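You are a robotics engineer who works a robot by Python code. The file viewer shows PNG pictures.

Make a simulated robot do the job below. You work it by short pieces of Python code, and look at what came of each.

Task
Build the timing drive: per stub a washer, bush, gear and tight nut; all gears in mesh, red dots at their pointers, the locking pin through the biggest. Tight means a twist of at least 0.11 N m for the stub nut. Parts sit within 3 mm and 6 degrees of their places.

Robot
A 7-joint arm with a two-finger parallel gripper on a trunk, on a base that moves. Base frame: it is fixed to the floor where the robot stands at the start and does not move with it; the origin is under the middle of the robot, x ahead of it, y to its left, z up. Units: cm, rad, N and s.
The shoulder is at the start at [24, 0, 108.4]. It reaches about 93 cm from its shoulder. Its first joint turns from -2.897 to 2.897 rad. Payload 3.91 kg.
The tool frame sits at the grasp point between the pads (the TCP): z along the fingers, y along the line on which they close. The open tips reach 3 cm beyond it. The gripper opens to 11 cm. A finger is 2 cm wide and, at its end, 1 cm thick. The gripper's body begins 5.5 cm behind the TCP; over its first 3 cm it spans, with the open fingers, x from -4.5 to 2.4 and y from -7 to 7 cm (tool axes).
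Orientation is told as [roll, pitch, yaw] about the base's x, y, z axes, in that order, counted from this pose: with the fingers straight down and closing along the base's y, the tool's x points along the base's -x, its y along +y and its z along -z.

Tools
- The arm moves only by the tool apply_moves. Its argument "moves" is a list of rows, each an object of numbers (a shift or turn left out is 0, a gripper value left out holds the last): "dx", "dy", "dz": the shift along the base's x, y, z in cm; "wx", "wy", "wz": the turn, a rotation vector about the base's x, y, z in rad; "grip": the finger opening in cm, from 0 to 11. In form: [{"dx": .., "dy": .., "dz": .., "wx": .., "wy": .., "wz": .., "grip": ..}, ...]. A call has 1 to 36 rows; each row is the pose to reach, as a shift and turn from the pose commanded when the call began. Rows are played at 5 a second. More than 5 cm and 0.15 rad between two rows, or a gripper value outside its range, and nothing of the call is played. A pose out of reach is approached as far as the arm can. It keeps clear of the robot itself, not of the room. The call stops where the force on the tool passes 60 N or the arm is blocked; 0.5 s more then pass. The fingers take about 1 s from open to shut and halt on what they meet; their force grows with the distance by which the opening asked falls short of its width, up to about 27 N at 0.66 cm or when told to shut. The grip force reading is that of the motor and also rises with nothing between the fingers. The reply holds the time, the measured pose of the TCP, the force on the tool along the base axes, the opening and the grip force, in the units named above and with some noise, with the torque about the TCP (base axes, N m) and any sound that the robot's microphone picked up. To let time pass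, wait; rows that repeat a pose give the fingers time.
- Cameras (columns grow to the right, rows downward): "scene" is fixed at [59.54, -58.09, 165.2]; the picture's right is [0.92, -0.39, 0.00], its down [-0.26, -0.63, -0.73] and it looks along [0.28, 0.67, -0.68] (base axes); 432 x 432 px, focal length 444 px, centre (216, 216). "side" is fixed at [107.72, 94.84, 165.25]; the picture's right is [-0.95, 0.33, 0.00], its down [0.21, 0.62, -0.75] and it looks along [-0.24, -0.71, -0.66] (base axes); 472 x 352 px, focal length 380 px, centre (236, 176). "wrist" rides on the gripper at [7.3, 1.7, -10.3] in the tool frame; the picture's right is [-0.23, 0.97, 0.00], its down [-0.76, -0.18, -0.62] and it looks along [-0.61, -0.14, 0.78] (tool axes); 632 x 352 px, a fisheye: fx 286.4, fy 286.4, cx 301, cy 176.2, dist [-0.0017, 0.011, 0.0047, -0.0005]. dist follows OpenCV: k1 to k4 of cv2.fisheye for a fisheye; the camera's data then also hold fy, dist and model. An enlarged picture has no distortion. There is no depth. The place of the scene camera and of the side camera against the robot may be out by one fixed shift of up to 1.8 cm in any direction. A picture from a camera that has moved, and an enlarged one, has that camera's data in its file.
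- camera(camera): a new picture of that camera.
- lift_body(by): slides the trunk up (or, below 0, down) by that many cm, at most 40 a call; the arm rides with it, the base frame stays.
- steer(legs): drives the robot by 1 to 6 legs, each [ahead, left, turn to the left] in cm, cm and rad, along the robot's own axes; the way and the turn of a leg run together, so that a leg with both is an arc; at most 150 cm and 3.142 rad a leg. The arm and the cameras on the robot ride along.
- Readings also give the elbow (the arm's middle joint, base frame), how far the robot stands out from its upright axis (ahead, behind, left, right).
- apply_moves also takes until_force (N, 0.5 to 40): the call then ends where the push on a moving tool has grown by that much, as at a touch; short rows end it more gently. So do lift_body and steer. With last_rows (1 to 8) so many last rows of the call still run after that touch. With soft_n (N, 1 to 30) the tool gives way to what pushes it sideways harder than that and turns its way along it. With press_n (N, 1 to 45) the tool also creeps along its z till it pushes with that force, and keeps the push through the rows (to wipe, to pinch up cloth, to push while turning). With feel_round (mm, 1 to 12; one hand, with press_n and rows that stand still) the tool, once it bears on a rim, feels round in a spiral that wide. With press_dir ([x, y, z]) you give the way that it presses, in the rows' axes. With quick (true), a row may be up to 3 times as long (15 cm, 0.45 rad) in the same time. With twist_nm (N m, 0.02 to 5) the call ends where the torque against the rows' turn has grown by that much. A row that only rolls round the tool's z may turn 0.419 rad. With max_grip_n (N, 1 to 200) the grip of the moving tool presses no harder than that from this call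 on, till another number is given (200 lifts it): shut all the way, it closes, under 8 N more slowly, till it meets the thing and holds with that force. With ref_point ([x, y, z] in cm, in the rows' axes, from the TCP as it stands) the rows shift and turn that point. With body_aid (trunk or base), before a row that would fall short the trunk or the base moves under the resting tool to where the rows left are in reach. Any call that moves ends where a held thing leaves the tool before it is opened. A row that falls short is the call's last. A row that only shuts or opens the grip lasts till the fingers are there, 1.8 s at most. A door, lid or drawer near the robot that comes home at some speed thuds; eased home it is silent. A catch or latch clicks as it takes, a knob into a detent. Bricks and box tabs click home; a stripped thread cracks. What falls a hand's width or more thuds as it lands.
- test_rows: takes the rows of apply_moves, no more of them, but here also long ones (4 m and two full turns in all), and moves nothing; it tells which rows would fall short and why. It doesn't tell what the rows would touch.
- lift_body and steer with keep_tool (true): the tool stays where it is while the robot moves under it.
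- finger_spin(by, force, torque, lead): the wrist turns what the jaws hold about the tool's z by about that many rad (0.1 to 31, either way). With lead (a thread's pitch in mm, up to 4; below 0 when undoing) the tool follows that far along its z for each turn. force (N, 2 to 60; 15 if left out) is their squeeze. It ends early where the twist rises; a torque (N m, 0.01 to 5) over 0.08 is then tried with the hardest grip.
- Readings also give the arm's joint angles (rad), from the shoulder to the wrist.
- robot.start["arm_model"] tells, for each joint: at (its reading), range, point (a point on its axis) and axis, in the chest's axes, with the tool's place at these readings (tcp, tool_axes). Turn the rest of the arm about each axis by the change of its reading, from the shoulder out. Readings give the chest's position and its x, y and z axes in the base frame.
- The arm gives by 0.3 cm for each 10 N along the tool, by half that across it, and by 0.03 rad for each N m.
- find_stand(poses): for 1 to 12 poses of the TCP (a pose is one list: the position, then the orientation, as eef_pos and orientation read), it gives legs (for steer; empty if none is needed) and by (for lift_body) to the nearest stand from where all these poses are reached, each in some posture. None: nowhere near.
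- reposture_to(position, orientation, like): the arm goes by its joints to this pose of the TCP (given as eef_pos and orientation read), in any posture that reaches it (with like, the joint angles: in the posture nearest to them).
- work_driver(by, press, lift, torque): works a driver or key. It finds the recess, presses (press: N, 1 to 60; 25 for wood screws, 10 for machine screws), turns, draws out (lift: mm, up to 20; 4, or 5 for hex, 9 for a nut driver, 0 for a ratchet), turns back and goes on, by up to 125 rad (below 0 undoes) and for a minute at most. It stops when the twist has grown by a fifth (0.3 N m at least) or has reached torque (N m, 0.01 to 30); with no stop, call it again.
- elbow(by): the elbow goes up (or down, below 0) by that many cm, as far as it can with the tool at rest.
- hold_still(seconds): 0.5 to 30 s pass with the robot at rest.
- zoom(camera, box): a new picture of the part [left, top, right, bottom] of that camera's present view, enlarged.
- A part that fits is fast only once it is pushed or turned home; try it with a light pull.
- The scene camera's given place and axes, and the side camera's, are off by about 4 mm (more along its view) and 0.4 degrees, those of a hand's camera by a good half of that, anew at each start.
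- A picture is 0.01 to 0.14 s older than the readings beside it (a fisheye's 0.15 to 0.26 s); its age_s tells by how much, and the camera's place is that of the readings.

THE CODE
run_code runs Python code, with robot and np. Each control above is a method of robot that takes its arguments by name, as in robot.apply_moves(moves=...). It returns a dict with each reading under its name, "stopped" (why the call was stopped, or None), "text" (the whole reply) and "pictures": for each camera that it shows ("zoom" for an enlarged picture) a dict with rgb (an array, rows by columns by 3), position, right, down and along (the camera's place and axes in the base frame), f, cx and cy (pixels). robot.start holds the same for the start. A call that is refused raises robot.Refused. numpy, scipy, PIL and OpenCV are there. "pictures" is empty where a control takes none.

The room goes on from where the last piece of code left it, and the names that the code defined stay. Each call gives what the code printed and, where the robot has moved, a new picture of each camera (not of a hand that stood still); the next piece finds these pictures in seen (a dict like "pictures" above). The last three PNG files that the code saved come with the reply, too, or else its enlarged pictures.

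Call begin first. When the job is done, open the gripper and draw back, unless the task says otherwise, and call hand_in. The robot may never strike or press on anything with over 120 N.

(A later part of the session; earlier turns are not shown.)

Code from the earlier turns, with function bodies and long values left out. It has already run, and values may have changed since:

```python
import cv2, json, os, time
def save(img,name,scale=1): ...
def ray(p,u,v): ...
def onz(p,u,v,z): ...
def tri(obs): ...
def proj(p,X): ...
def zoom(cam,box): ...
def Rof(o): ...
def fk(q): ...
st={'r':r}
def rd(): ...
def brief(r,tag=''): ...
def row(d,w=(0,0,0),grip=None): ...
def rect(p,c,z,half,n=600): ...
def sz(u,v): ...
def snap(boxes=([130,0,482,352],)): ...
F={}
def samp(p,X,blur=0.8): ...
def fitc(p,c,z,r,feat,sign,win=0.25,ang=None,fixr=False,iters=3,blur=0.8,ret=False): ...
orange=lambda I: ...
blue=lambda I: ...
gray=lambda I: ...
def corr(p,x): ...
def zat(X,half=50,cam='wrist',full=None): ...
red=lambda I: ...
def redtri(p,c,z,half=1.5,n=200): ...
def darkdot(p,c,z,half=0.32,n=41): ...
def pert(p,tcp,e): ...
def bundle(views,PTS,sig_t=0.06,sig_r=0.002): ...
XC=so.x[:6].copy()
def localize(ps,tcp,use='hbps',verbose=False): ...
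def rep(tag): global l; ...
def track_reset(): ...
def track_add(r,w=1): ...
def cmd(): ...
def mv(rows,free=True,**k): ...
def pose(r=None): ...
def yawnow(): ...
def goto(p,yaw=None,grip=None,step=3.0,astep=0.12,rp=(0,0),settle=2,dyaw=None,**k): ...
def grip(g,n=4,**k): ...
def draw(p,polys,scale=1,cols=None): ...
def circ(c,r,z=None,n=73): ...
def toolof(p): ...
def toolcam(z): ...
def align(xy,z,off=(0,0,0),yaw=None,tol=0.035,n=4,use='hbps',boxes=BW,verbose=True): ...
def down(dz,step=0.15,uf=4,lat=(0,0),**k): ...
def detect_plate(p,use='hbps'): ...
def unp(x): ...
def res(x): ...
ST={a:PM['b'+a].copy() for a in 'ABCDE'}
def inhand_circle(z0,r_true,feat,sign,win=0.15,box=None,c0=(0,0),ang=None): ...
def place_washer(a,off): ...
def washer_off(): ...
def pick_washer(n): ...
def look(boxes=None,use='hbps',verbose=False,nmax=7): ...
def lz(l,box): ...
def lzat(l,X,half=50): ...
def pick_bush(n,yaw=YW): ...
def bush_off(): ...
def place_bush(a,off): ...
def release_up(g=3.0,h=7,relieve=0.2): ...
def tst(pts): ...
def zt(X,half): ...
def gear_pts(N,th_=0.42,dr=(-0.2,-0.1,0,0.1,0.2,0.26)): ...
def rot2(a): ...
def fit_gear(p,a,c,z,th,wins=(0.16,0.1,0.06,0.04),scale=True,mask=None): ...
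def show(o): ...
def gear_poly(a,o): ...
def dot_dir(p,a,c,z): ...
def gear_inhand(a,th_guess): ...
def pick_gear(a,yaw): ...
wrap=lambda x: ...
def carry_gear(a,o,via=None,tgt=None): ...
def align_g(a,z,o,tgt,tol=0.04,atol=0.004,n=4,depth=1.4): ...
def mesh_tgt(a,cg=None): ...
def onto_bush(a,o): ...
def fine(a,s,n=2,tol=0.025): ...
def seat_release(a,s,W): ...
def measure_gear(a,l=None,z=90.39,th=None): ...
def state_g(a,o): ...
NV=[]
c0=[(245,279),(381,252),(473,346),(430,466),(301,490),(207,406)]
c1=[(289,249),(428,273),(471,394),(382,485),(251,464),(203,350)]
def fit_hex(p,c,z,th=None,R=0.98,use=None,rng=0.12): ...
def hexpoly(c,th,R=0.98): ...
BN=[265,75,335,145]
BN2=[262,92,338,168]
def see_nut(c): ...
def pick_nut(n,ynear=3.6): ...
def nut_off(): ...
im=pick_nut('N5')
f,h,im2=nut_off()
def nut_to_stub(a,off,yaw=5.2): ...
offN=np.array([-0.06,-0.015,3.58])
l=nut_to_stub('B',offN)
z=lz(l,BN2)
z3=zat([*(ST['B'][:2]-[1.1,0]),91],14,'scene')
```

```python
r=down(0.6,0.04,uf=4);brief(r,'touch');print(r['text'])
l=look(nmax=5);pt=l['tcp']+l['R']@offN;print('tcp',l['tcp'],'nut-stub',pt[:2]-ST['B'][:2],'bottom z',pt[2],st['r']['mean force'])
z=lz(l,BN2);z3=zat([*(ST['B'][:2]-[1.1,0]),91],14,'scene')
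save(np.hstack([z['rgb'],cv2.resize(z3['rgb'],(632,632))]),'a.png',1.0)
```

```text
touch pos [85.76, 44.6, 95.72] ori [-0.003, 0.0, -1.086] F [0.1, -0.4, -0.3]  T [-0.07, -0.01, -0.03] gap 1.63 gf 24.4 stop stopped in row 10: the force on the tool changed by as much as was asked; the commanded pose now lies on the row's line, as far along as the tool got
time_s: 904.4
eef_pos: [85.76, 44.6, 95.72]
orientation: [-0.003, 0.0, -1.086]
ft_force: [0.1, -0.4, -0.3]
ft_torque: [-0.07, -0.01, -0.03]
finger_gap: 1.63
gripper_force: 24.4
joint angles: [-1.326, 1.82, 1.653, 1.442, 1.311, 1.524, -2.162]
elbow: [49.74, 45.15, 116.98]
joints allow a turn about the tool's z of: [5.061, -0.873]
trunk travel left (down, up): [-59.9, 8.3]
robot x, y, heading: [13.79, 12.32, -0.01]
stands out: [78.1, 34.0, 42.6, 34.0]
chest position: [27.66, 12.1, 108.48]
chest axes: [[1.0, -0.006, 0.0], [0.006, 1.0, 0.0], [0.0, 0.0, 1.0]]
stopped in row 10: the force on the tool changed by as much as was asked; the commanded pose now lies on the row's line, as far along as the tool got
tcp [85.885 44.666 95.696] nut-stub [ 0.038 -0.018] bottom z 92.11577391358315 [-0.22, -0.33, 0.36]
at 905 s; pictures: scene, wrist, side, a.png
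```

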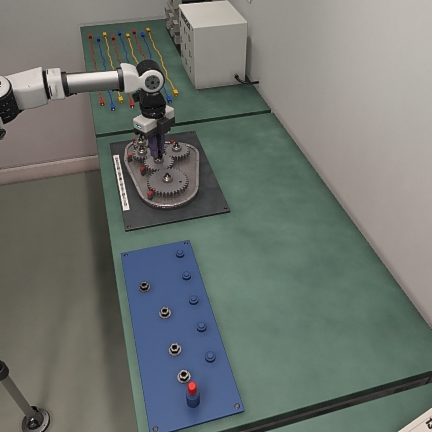

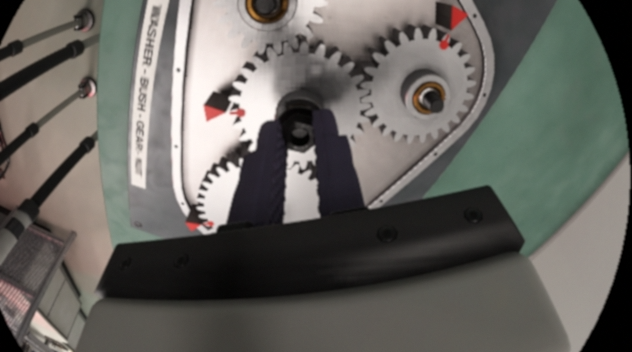

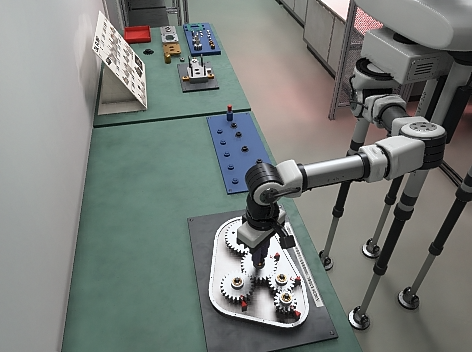

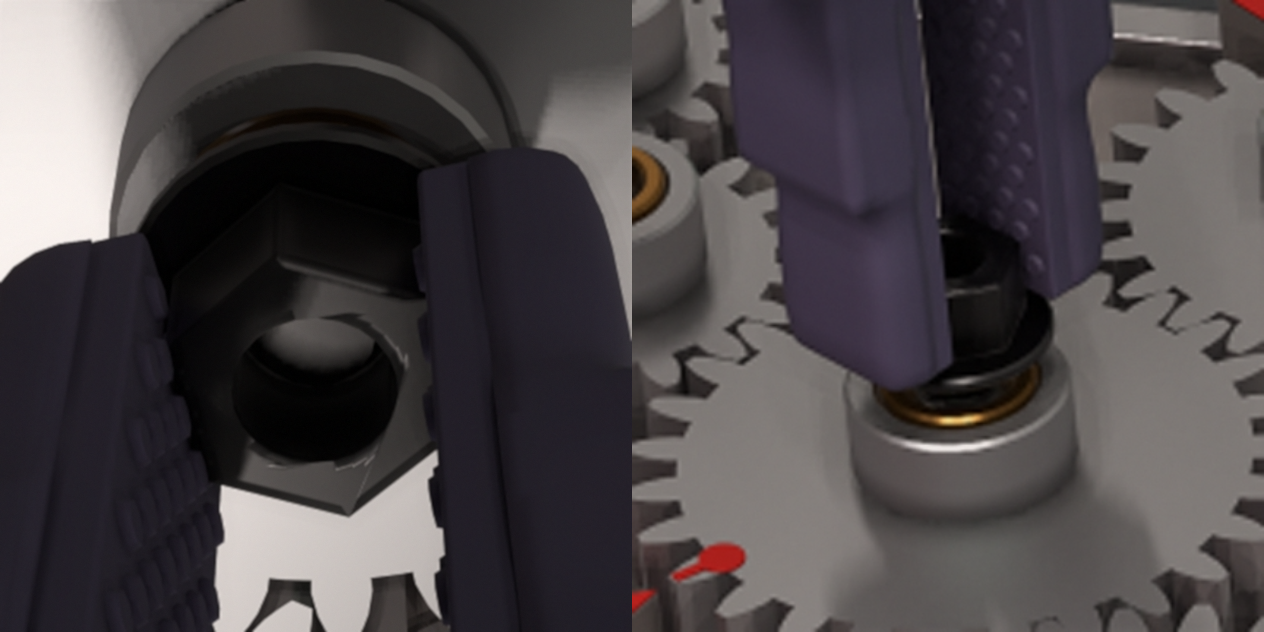

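```python
def turn(ang,off=None,stepa=0.15,dz=0.0,hold=2,**k):
    n=int(np.ceil(abs(ang)/stepa))
    rows=[row((0,0,dz*(i+1)/n),(0,0,ang*(i+1)/n)) for i in range(n)]+[row((0,0,dz),(0,0,ang))]*hold
    if off is not None: k['ref_point']=[float(v) for v in Rof(st['r']['orientation'])@np.array(off)]
    return mv(rows,free=False,**k)
for k in range(2):
    r=turn(-2.2,offN,press_n=4,twist_nm=0.12);brief(r,'turn')
    l=look(nmax=5);pt=l['tcp']+l['R']@offN;print('  tcp',l['tcp'],'nut-stub',pt[:2]-ST['B'][:2],'bottom z',pt[2],st['r']['mean force'],st['r']['ft_torque'])
    if r['stopped']: break
print(r['text'])
z=lz(l,BN2);z3=zat([*(ST['B'][:2]-[1.1,0]),91],14,'side')
save(np.hstack([z['rgb'],cv2.resize(z3['rgb'],(632,632))]),'a.png',1.0)
```

```text
turn pos [85.94, 44.68, 95.68] ori [-0.004, -0.002, 3.002] F [-3.1, 0.2, 4.4] [-2.37, 0.61, 3.9] T [0.01, 0.04, -0.01] gap 1.63 gf 23.5 stop None
  tcp [85.881 44.593 95.635] nut-stub [-0.031  0.012] bottom z 92.05493854707113 [-2.92, 1.2, 4.1] [-0.02, -0.01, 0.03]
turn pos [85.86, 44.69, 95.6] ori [-0.001, -0.006, 0.795] F [0.6, -0.4, 2.1] [-0.03, 0.01, 4.1] T [0.01, 0.04, 0.03] gap 1.63 gf 24.4 stop None
  tcp [85.826 44.627 95.564] nut-stub [0.037 0.045] bottom z 91.98438254271639 [0.03, -0.29, 2.29] [0.02, 0.05, 0.01]
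time_s: 912.6
eef_pos: [85.86, 44.69, 95.6]
orientation: [-0.001, -0.006, 0.795]
ft_force: [0.6, -0.4, 2.1]
mean force: [-0.03, 0.01, 4.1]
ft_torque: [0.01, 0.04, 0.03]
finger_gap: 1.63
gripper_force: 24.4
joint angles: [-1.33, 1.681, 1.497, 1.449, 1.473, 1.653, 2.211]
elbow: [50.05, 45.75, 112.8]
joints allow a turn about the tool's z of: [0.698, -5.236]
trunk travel left (down, up): [-59.9, 8.3]
robot x, y, heading: [13.79, 12.32, -0.01]
stands out: [77.7, 34.0, 40.8, 34.0]
chest position: [27.64, 12.09, 108.48]
chest axes: [[1.0, -0.006, 0.0003], [0.006, 1.0, 0.0001], [-0.0003, -0.0001, 1.0]]
at 913 s; pictures: scene, wrist, side, a.png
```

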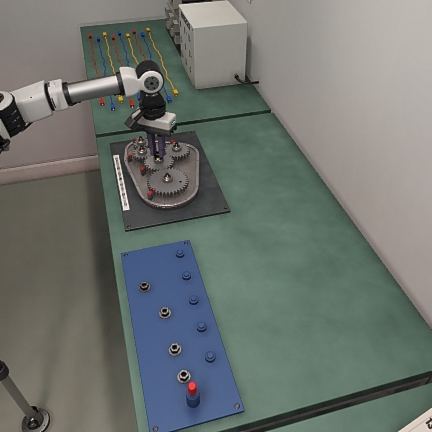

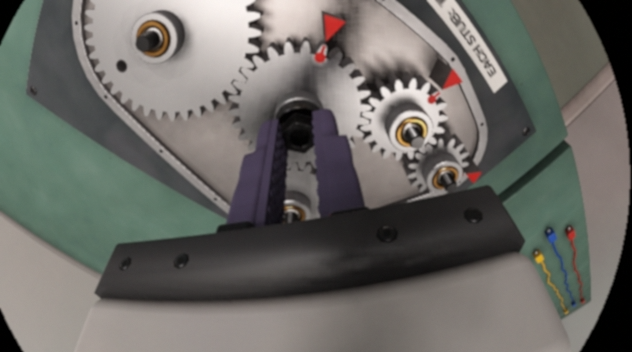

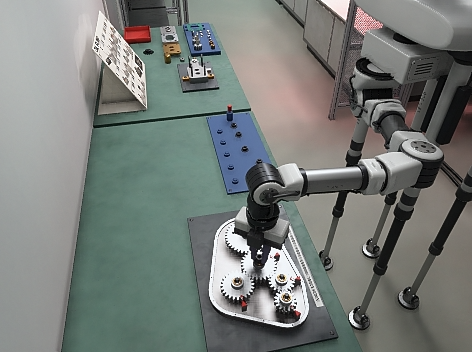

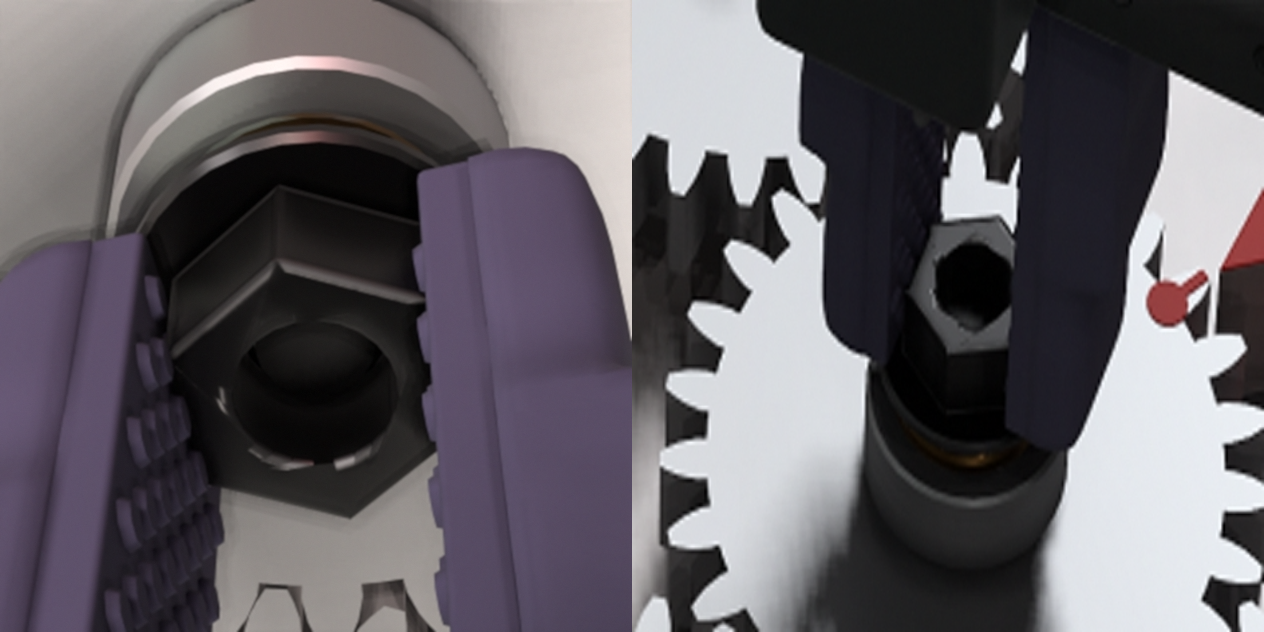

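```python
r=mv([row((0,0,0.1)),row((0,0,0.2)),row((0,0,0.25)),row((0,0,0.25)),row((0,0,0.25))],free=False,until_force=9);brief(r,'pull');r=rd();print(r['mean force'])
fz=r['mean force'][2]
r=mv([row((0,0,0.03*fz))]*3,free=False);brief(r)
r=robot.finger_spin(by=25,force=15,torque=0.18,lead=1.5);st['r']=r;track_reset();print(r['text'])
l=look(nmax=5);print('  tcp',l['tcp'],l['tcp'][:2]-ST['B'][:2])
z=lz(l,[255,80,345,170]);z3=zat([*(ST['B'][:2]-[1.1,0]),91],14,'side');z4=zat([*(ST['B'][:2]-[1.1,0]),91],14,'scene')
save(np.hstack([z['rgb'],cv2.resize(z3['rgb'],(632,632)),cv2.resize(z4['rgb'],(632,632))]),'a.png',1.0)
```

```text
pull pos [85.86, 44.69, 95.6] ori [-0.001, -0.004, 0.795] F [-0.2, -0.8, -3.9] [-0.03, 0.19, -3.63] T [0.01, 0.03, -0.02] gap 1.63 gf 23.7 stop None
[-0.85, -0.22, -4.91]
 pos [85.86, 44.69, 95.6] ori [-0.001, -0.006, 0.797] F [-0.6, -0.1, 0.2] [-0.69, -0.2, -1.2] T [0.0, 0.01, -0.01] gap 1.63 gf 23.9 stop None
time_s: 980.8
eef_pos: [85.79, 44.62, 95.08]
orientation: [-0.002, 0.0, 0.447]
ft_force: [0.4, -0.1, -0.3]
mean force: [-0.21, -0.08, -0.01]
ft_torque: [-0.04, 0.01, 0.0]
finger_gap: 2.64
gripper_force: 0.1
joint angles: [-1.33, 1.71, 1.543, 1.447, 1.435, 1.614, 2.567]
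elbow: [49.83, 45.92, 113.88]
trunk travel left (down, up): [-59.9, 8.3]
robot x, y, heading: [13.79, 12.32, -0.01]
stands out: [76.8, 34.0, 40.9, 34.0]
chest position: [27.66, 12.1, 108.48]
chest axes: [[1.0, -0.006, 0.0], [0.006, 1.0, 0.0], [0.0, 0.0, 1.0]]
fingers rolled: 19.199
strokes: 7
  tcp [85.845 44.653 95.111] [-0.009  0.03 ]
at 981 s; pictures: scene, wrist, side, a.png
```

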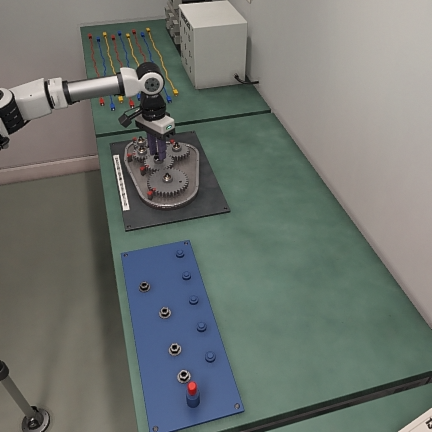

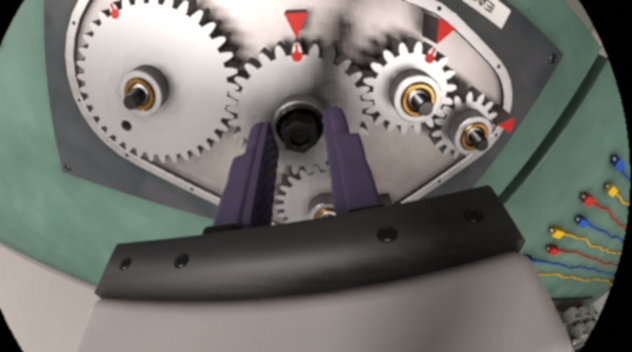

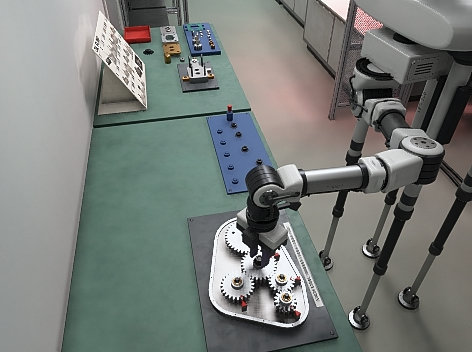

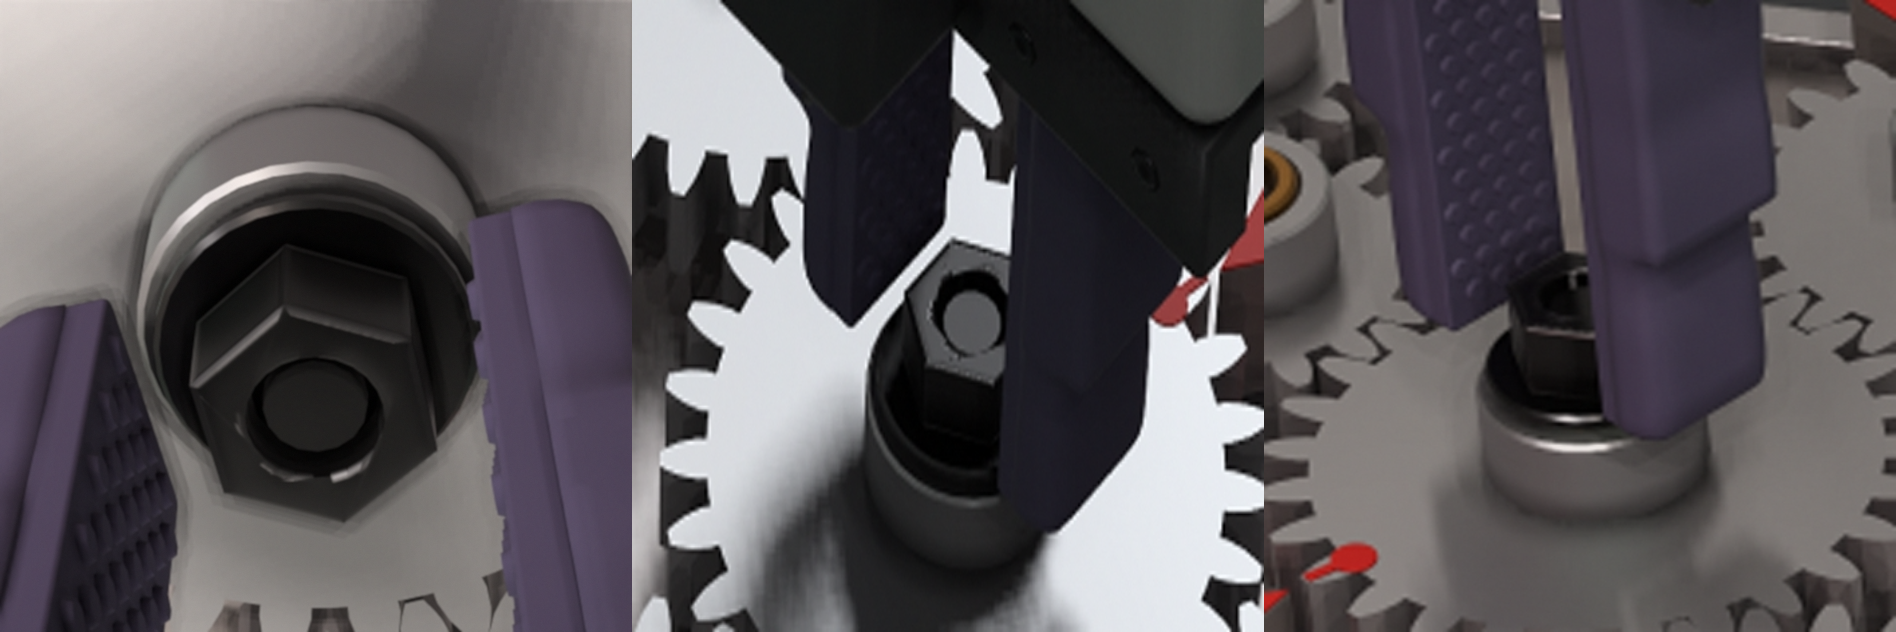

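```python
print({k:v for k,v in r.items() if k not in('text','pictures')})
r=robot.finger_spin(by=4,force=15,torque=0.18,lead=1.5);st['r']=r;track_reset();print(r['text'])
l=look(nmax=5);print('  tcp',l['tcp'],l['tcp'][:2]-ST['B'][:2])
z=lz(l,[255,80,345,170]);z3=zat([*(ST['B'][:2]-[1.1,0]),91],14,'side');z4=zat([*(ST['B'][:2]-[1.1,0]),91],14,'scene')
save(np.hstack([z['rgb'],cv2.resize(z3['rgb'],(632,632)),cv2.resize(z4['rgb'],(632,632))]),'a.png',1.0)
```

```text
{'stopped': None, 'time_s': 980.8, 'eef_pos': [85.79, 44.62, 95.08], 'orientation': [-0.002, 0.0, 0.447], 'ft_force': [0.4, -0.1, -0.3], 'mean force': [-0.21, -0.08, -0.01], 'ft_torque': [-0.04, 0.01, 0.0], 'finger_gap': 2.64, 'gripper_force': 0.1, 'joint angles': [-1.33, 1.71, 1.543, 1.447, 1.435, 1.614, 2.567], 'elbow': [49.83, 45.92, 113.88], 'trunk travel left (down, up)': [-59.9, 8.3], 'robot x, y, heading': [13.79, 12.32, -0.01], 'stands out': [76.8, 34.0, 40.9, 34.0], 'chest position': [27.66, 12.1, 108.48], 'chest axes': [[1.0, -0.006, 0.0], [0.006, 1.0, 0.0], [0.0, 0.0, 1.0]], 'fingers rolled': 19.199, 'strokes': 7}
time_s: 1010.4
eef_pos: [85.95, 44.63, 94.97]
orientation: [0.002, -0.002, -3.03]
ft_force: [0.3, -0.4, -0.7]
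mean force: [-0.04, -0.09, -0.27]
ft_torque: [0.0, -0.01, 0.0]
finger_gap: 2.7
gripper_force: 0.0
joint angles: [-1.321, 1.833, 1.686, 1.442, 1.293, 1.497, -0.213]
elbow: [49.9, 45.04, 117.63]
trunk travel left (down, up): [-59.9, 8.3]
robot x, y, heading: [13.79, 12.32, -0.01]
stands out: [82.3, 34.0, 40.8, 34.0]
chest position: [27.66, 12.1, 108.48]
chest axes: [[1.0, -0.006, 0.0], [0.006, 1.0, 0.0], [0.0, 0.0, 1.0]]
fingers rolled: 1.92
strokes: 4
stopped: the twist at the wrist rose to the torque asked for
  tcp [85.884 44.627 95.02 ] [0.03  0.004]
at 1011 s; pictures: scene, wrist, side, a.png
```

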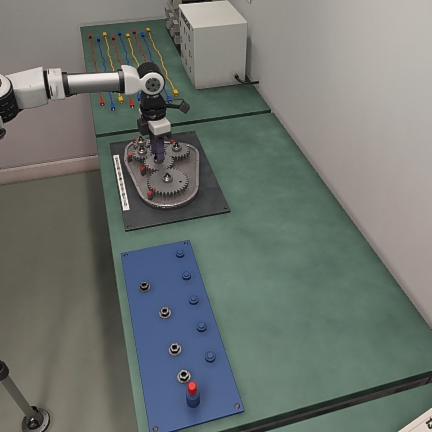

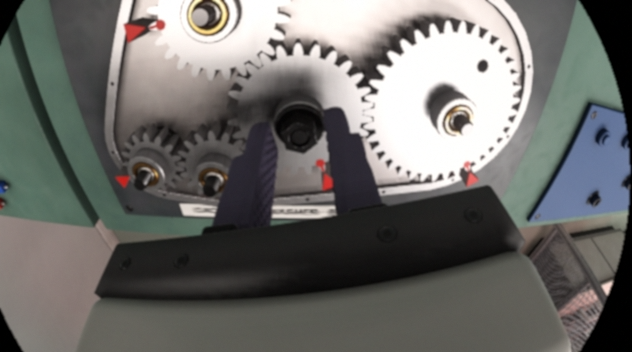

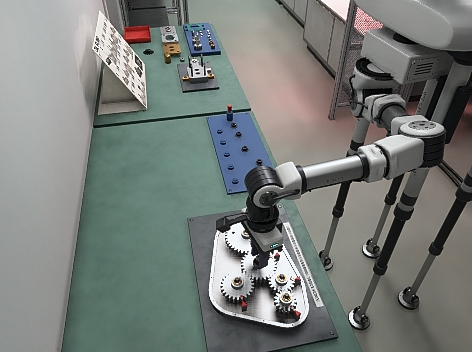

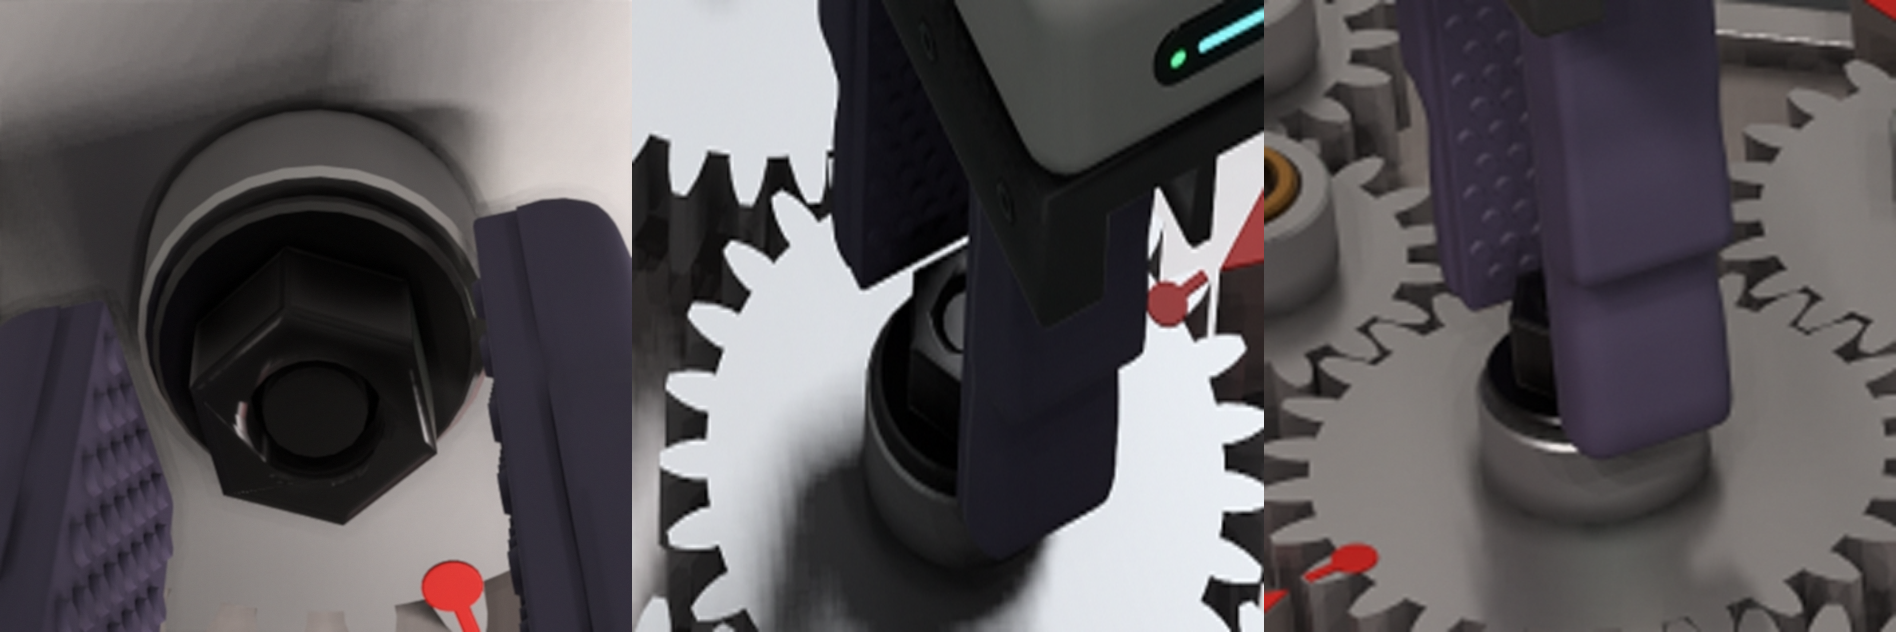

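```python
def tq(n=6):
    T=[];Fm=[]
    for i in range(n):
        r=rd();T.append(r['ft_torque']);Fm.append(r['mean force'])
    return np.mean(T,0),np.mean(Fm,0)
def nut_angle(a,l=None,th=None):
    l=l or look(nmax=4);p=lzat(l,np.r_[ST[a][:2],92.4],36)
    h,t,sc=fit_hex(p,ST[a],92.78,th=th,rng=0.09)
    return h,t,draw(p,[hexpoly(h,t)]),l
h0,t0,im0,l=nut_angle('B');print(h0,np.degrees(t0)%60,np.degrees(st['r']['orientation'][2])%60)
T0,F0=tq(10);print('free',T0,F0)
r=grip(0,7,max_grip_n=200);brief(r)
T,Fm=tq();print('gripped',T,Fm)
tot=0
for k in range(14):
    r=mv([row((0,0,0),(0,0,-0.015))]*2,free=False);tot+=0.015
    T,Fm=tq();print(round(tot,3),T,Fm,st['r']['finger_gap'],st['r']['orientation'][2])
    if T[2]-T0[2]>0.17: break
```

```text
[85.838 44.636 92.78 ] 6.371369443747304 6.393788075360561
free [-0.     0.    -0.001] [ 0.029  0.011 -0.095]
 pos [85.95, 44.63, 94.97] ori [0.002, -0.002, -3.03] F [-1.1, 0.5, -0.7] [0.08, -0.04, 0.0] T [0.02, 0.02, 0.0] gap 1.63 gf 26.3 stop None
gripped [-0.01   0.01  -0.003] [0.035 0.028 0.112]
0.015 [-0.002 -0.002  0.07 ] [-0.048  0.147  0.132] 1.63 -3.038
0.03 [-0.007 -0.015  0.058] [ 0.185  0.082 -0.033] 1.63 -3.053
0.045 [-0.007  0.003  0.053] [-0.088 -0.097 -0.043] 1.63 -3.067
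0.06 [-0.018  0.007  0.07 ] [ 0.065 -0.137 -0.025] 1.63 -3.082
0.075 [-0.003 -0.008  0.077] [-0.052 -0.228 -0.073] 1.63 -3.099
0.09 [ 0.025 -0.008  0.053] [-0.113 -0.068 -0.07 ] 1.63 -3.113
0.105 [0.013 0.008 0.067] [-0.05  -0.052 -0.07 ] 1.63 -3.13
0.12 [-0.045 -0.045  0.075] [ 2.763 -0.778  0.037] 1.61 3.138
0.135 [0.003 0.005 0.083] [-0.077 -0.332 -0.028] 1.61 3.121
0.15 [ 0.013 -0.01   0.095] [-0.058 -0.177  0.178] 1.61 3.109
0.165 [-0.012 -0.008  0.093] [-0.05  -0.053  0.053] 1.61 3.095
0.18 [0.015 0.    0.08 ] [-0.08   0.017 -0.133] 1.61 3.08
0.195 [-0.01   0.017  0.082] [-0.035 -0.04  -0.087] 1.61 3.064
0.21 [-0.008 -0.002  0.085] [-0.008 -0.193 -0.073] 1.61 3.048
at 1071 s; pictures: scene, wrist, side, 1724_zoom.png, 1725_zoom.png, 1726_zoom.png
```

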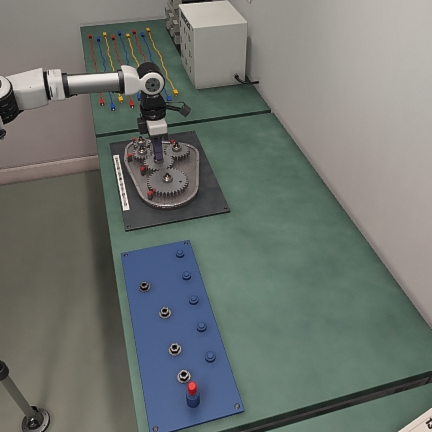

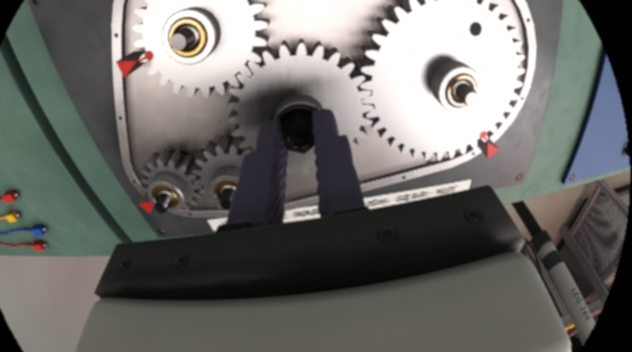

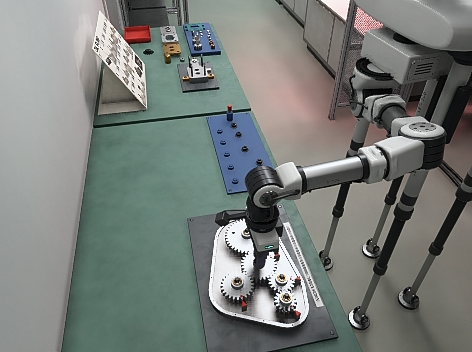

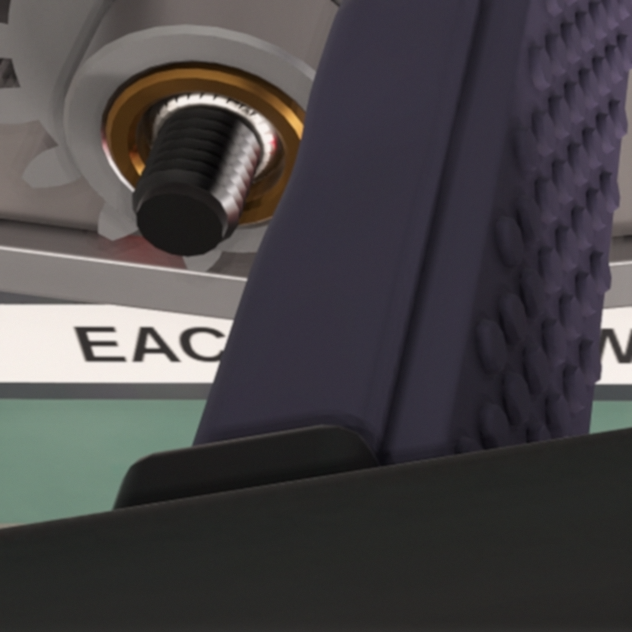

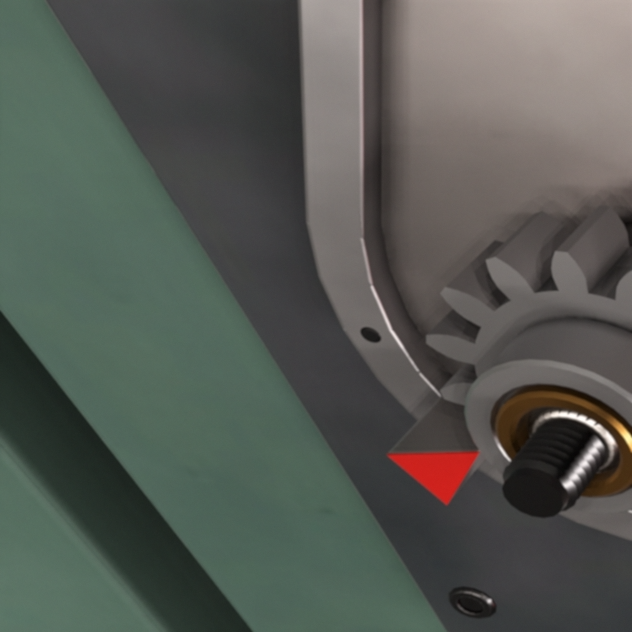

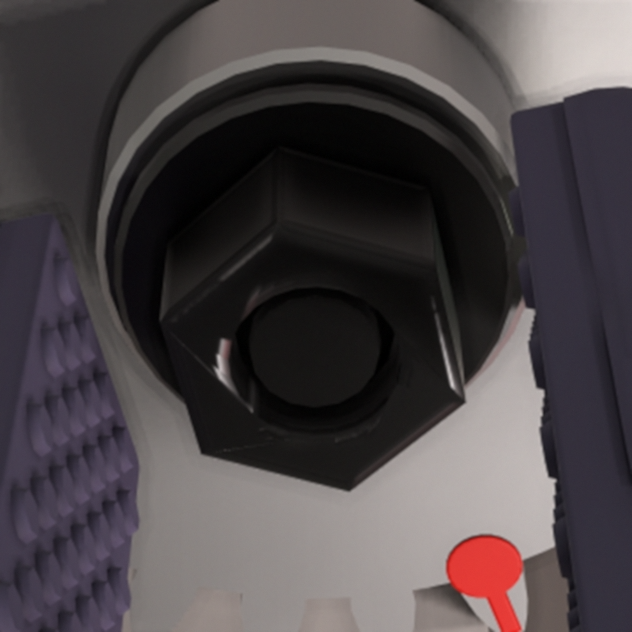

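```python
for k in range(22):
    r=mv([row((0,0,-0.0012),(0,0,-0.05))]*2,free=False);tot+=0.05
    t_now=r['ft_torque'][2]
    T,Fm=tq();print(round(tot,3),t_now,T,Fm,st['r']['finger_gap'],st['r']['orientation'][2],[x for x in r['text'].split('\n') if 'sound' in x or 'heard' in x])
    if T[2]>0.17 or st['r']['finger_gap']>1.72: break
T,Fm=tq(12);print(T,Fm)
z=corr(zoom('wrist',BN2),XC);save(np.clip(z['rgb']*1.8,0,255).astype(np.uint8),'a.png')
```

```text
0.26 0.28 [0.01  0.007 0.09 ] [-0.068 -0.235  0.155] 1.61 2.999 []
0.31 0.31 [-0.007 -0.01   0.078] [ 0.032 -0.29  -0.003] 1.61 2.951 []
0.36 0.28 [0.018 0.005 0.09 ] [-0.178 -0.152  0.047] 1.61 2.897 []
0.41 0.28 [0.017 0.012 0.09 ] [-0.037 -0.113  0.152] 1.61 2.849 []
0.46 0.28 [-0.015 -0.005  0.1  ] [-0.175 -0.083 -0.093] 1.61 2.799 []
0.51 0.33 [0.007 0.002 0.093] [-0.04  -0.32  -0.078] 1.61 2.751 []
0.56 0.3 [ 0.027 -0.017  0.097] [ 1.618  2.302 -0.062] 1.61 2.701 []
0.61 0.26 [ 0.01  -0.028  0.107] [-0.1   -0.062 -0.018] 1.62 2.65 []
0.66 0.3 [-0.003 -0.017  0.1  ] [-0.173 -0.262  0.02 ] 1.62 2.603 []
0.71 0.34 [-0.012 -0.018  0.122] [-0.02  -0.36   0.023] 1.62 2.552 []
0.76 0.32 [ 0.012 -0.008  0.12 ] [-0.162 -0.208  0.148] 1.62 2.504 []
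0.81 0.36 [-0.    -0.03   0.137] [-0.123 -0.113  0.213] 1.62 2.456 []
0.86 0.29 [0.005 0.008 0.153] [-0.107  0.135  0.042] 1.67 2.403 []
0.91 0.3 [ 0.017 -0.017  0.115] [-0.112 -0.383  0.072] 1.68 2.356 []
0.96 0.28 [ 0.    -0.002  0.118] [-0.188  0.125 -0.008] 1.73 2.305 []
[ 0.006 -0.002  0.108] [-0.168  0.293  0.065]
at 1130 s; pictures: scene, wrist, side, a.png
```

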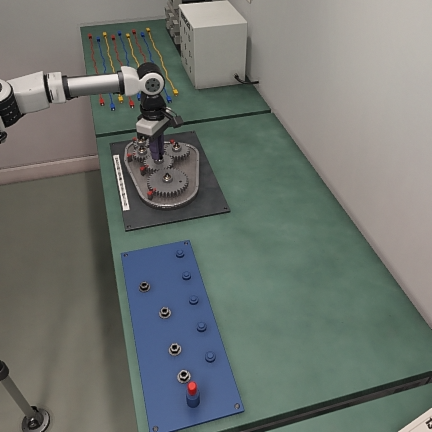

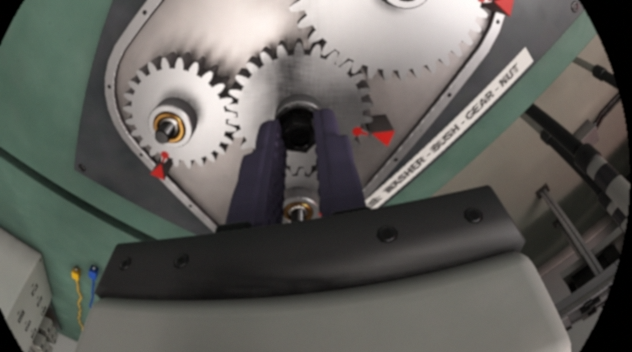

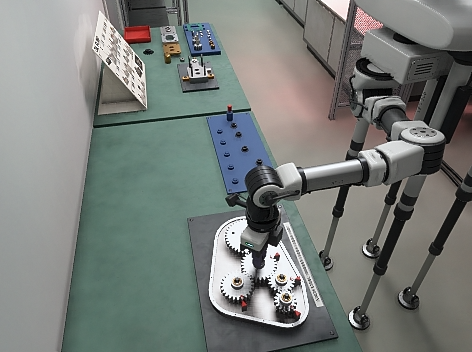

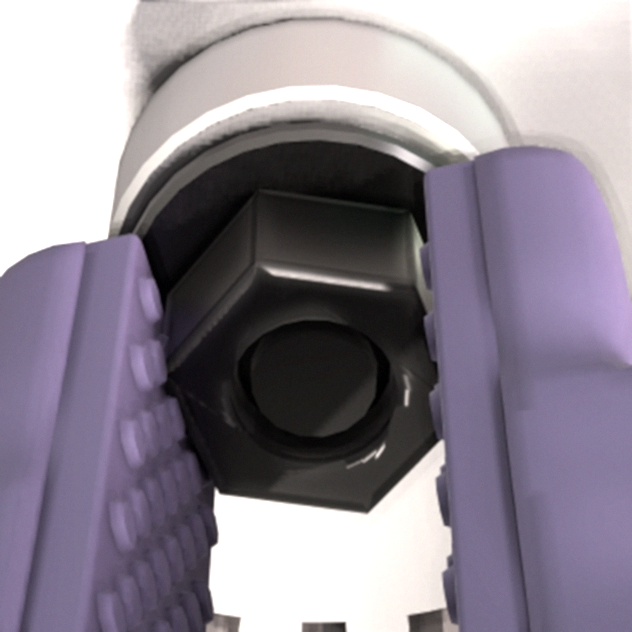

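```python
print(st['r']['text'])
grip(2.7,5)
h0,t0,im0,l=nut_angle('B');print('nut angle',np.degrees(t0)%60,l['tcp'])
def face_flats(th):
    y=st['r']['orientation'][2];d=wrap(6*(th-y))/6
    if d<-0.1: d+=np.pi/3
    n=int(np.ceil(abs(d)/0.14))+1
    return mv([row((0,0,0),(0,0,d*(i+1)/n)) for i in range(n)]+[row((0,0,0),(0,0,d))]*2,free=False)
face_flats(t0)
grip(0,7);print(tq(4),st['r']['finger_gap'])
def hand_hex():
    z=corr(zoom('wrist',BN2),XC);tc=toolcam(z);h,th,sc=fit_hex(tc,(0,0),2.2,th=0.0,rng=0.12)
    d=toolof(z)[1]@np.array([np.cos(th),np.sin(th),0])
    return np.degrees(th),np.degrees(np.arctan2(d[1],d[0]))%60
print(hand_hex())
for step in (0.02,0.03,0.05):
    r=mv([row((0,0,0),(0,0,-step))],free=False);t_0=r['time_s'];seq=[(0,r['ft_torque'][2])]
    for i in range(12):
        r=mv([row((0,0,0))],free=False);seq.append((round(r['time_s']-t_0,1),r['ft_torque'][2]))
    print(step,seq,r['finger_gap'],hand_hex())
save(im0,'a.png')
```

```text
time_s: 1130.1
eef_pos: [85.93, 44.63, 94.96]
orientation: [-0.001, -0.003, 2.305]
ft_force: [0.0, 1.1, 0.5]
mean force: [-0.13, 0.09, -0.37]
ft_torque: [0.0, 0.02, 0.1]
finger_gap: 1.73
gripper_force: 26.9
joint angles: [-1.326, 1.785, 1.63, 1.445, 1.353, 1.543, 0.721]
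elbow: [49.41, 45.59, 115.82]
trunk travel left (down, up): [-59.9, 8.3]
robot x, y, heading: [13.79, 12.32, -0.01]
stands out: [77.8, 34.0, 40.8, 34.0]
chest position: [27.66, 12.1, 108.48]
chest axes: [[1.0, -0.006, 0.0], [0.006, 1.0, 0.0], [0.0, 0.0, 1.0]]
nut angle 19.738904580565173 [85.844 44.619 95.016]
(array([ 0.013, -0.03 ,  0.007]), array([ 0.65 ,  0.773, -0.022])) 1.65
(np.float64(-0.3868826696011279), np.float64(20.17744188660467))
0.02 [(0, 0.15), (0.4, 0.22), (0.7, 0.16), (1.0, 0.13), (1.3, 0.11), (1.6, 0.1), (1.9, 0.13), (2.2, 0.13), (2.5, 0.11), (2.8, 0.12), (3.1, 0.1), (3.4, 0.06), (3.7, 0.11)] 1.65 (np.float64(-1.2221386971536696), np.float64(20.04259503881366))
0.03 [(0, 0.27), (0.3, 0.18), (0.6, 0.15), (0.9, 0.15), (1.2, 0.12), (1.5, 0.08), (1.8, 0.1), (2.1, 0.11), (2.4, 0.14), (2.7, 0.09), (3.0, 0.08), (3.3, 0.11), (3.6, 0.11)] 1.62 (np.float64(-1.7352399632735518), np.float64(18.928588898659086))
0.05 [(0, 0.31), (0.3, 0.22), (0.6, 0.18), (0.9, 0.12), (1.2, 0.14), (1.5, 0.12), (1.8, 0.15), (2.1, 0.16), (2.4, 0.09), (2.7, 0.16), (3.0, 0.1), (3.3, 0.14), (3.6, 0.11)] 1.66 (np.float64(-2.5858002846216537), np.float64(17.08168605078172))
at 1150 s; pictures: scene, wrist, side, a.png
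```

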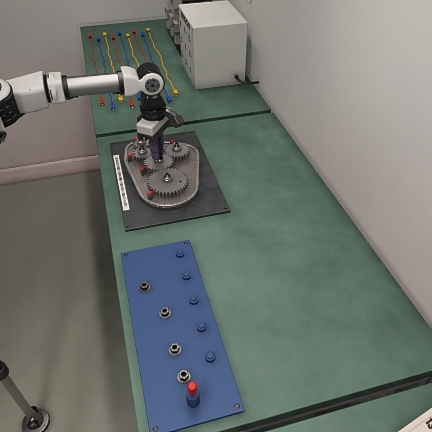

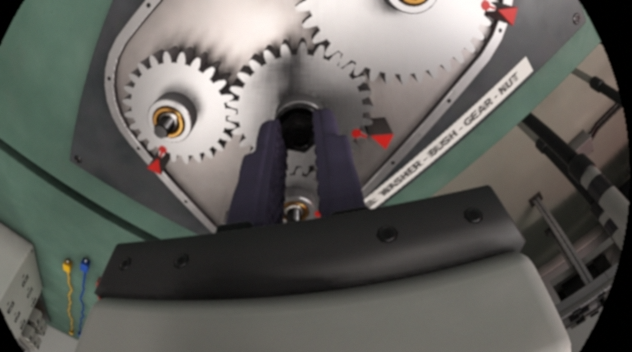

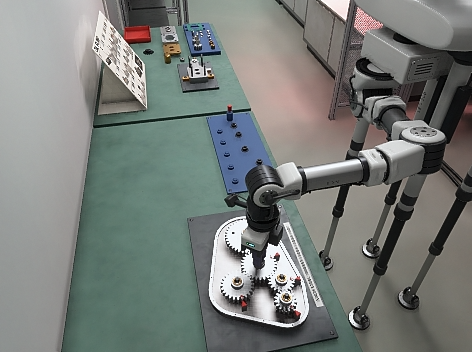

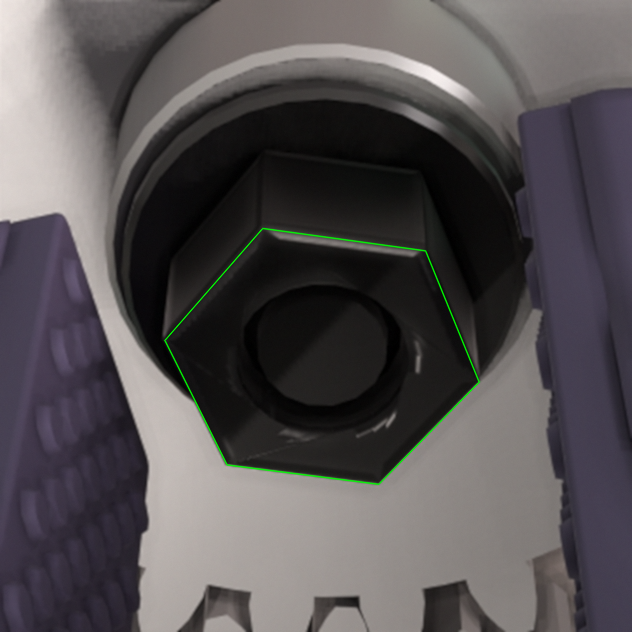

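```python
KEYS=set(st['r'].keys())
def snug(a,th,steps=3,step=0.05):
    face_flats(th);grip(0,7);pk=[];res_=[]
    for k in range(steps):
        r=mv([row((0,0,0),(0,0,-step))]*2,free=False);pk.append(r['ft_torque'][2])
        ex=set(r.keys())-KEYS
        if ex: print('EXTRA',{k:r[k] for k in ex})
        rd();res_.append(round(tq(4)[0][2],3))
        if st['r']['finger_gap']>1.72: break
    g=st['r']['finger_gap'];grip(2.7,5);rd()
    z=corr(zoom('wrist',BN2),XC);tc=toolcam(z);h,t,sc=fit_hex(tc,(0,0),2.2,rng=0.12)
    d=toolof(z)[1]@np.array([np.cos(t),np.sin(t),0]);t2=np.arctan2(d[1],d[0])
    print('peaks',pk,'rest',res_,'gap',g,'nut turned deg %.1f'%np.degrees(-wrap(6*(t2-th))/6),'hex in hand',h)
    return t2
grip(2.7,5)
th=np.radians(17.08)
for c in range(3): th=snug('B',th)
```

```text
peaks [0.31, 0.32, 0.3] rest [np.float64(0.105), np.float64(0.145), np.float64(0.13)] gap 1.69 nut turned deg 2.8 hex in hand [ 0.053 -0.012  2.2  ]
peaks [0.26, 0.34, 0.28] rest [np.float64(0.125), np.float64(0.162), np.float64(0.122)] gap 1.69 nut turned deg 2.8 hex in hand [ 0.045 -0.01   2.2  ]
peaks [0.32, 0.31, 0.29] rest [np.float64(0.14), np.float64(0.132), np.float64(0.128)] gap 1.68 nut turned deg 2.6 hex in hand [ 0.051 -0.009  2.2  ]
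at 1193 s; pictures: scene, wrist, side, 2043_zoom.png, 2066_zoom.png, 2089_zoom.png
```

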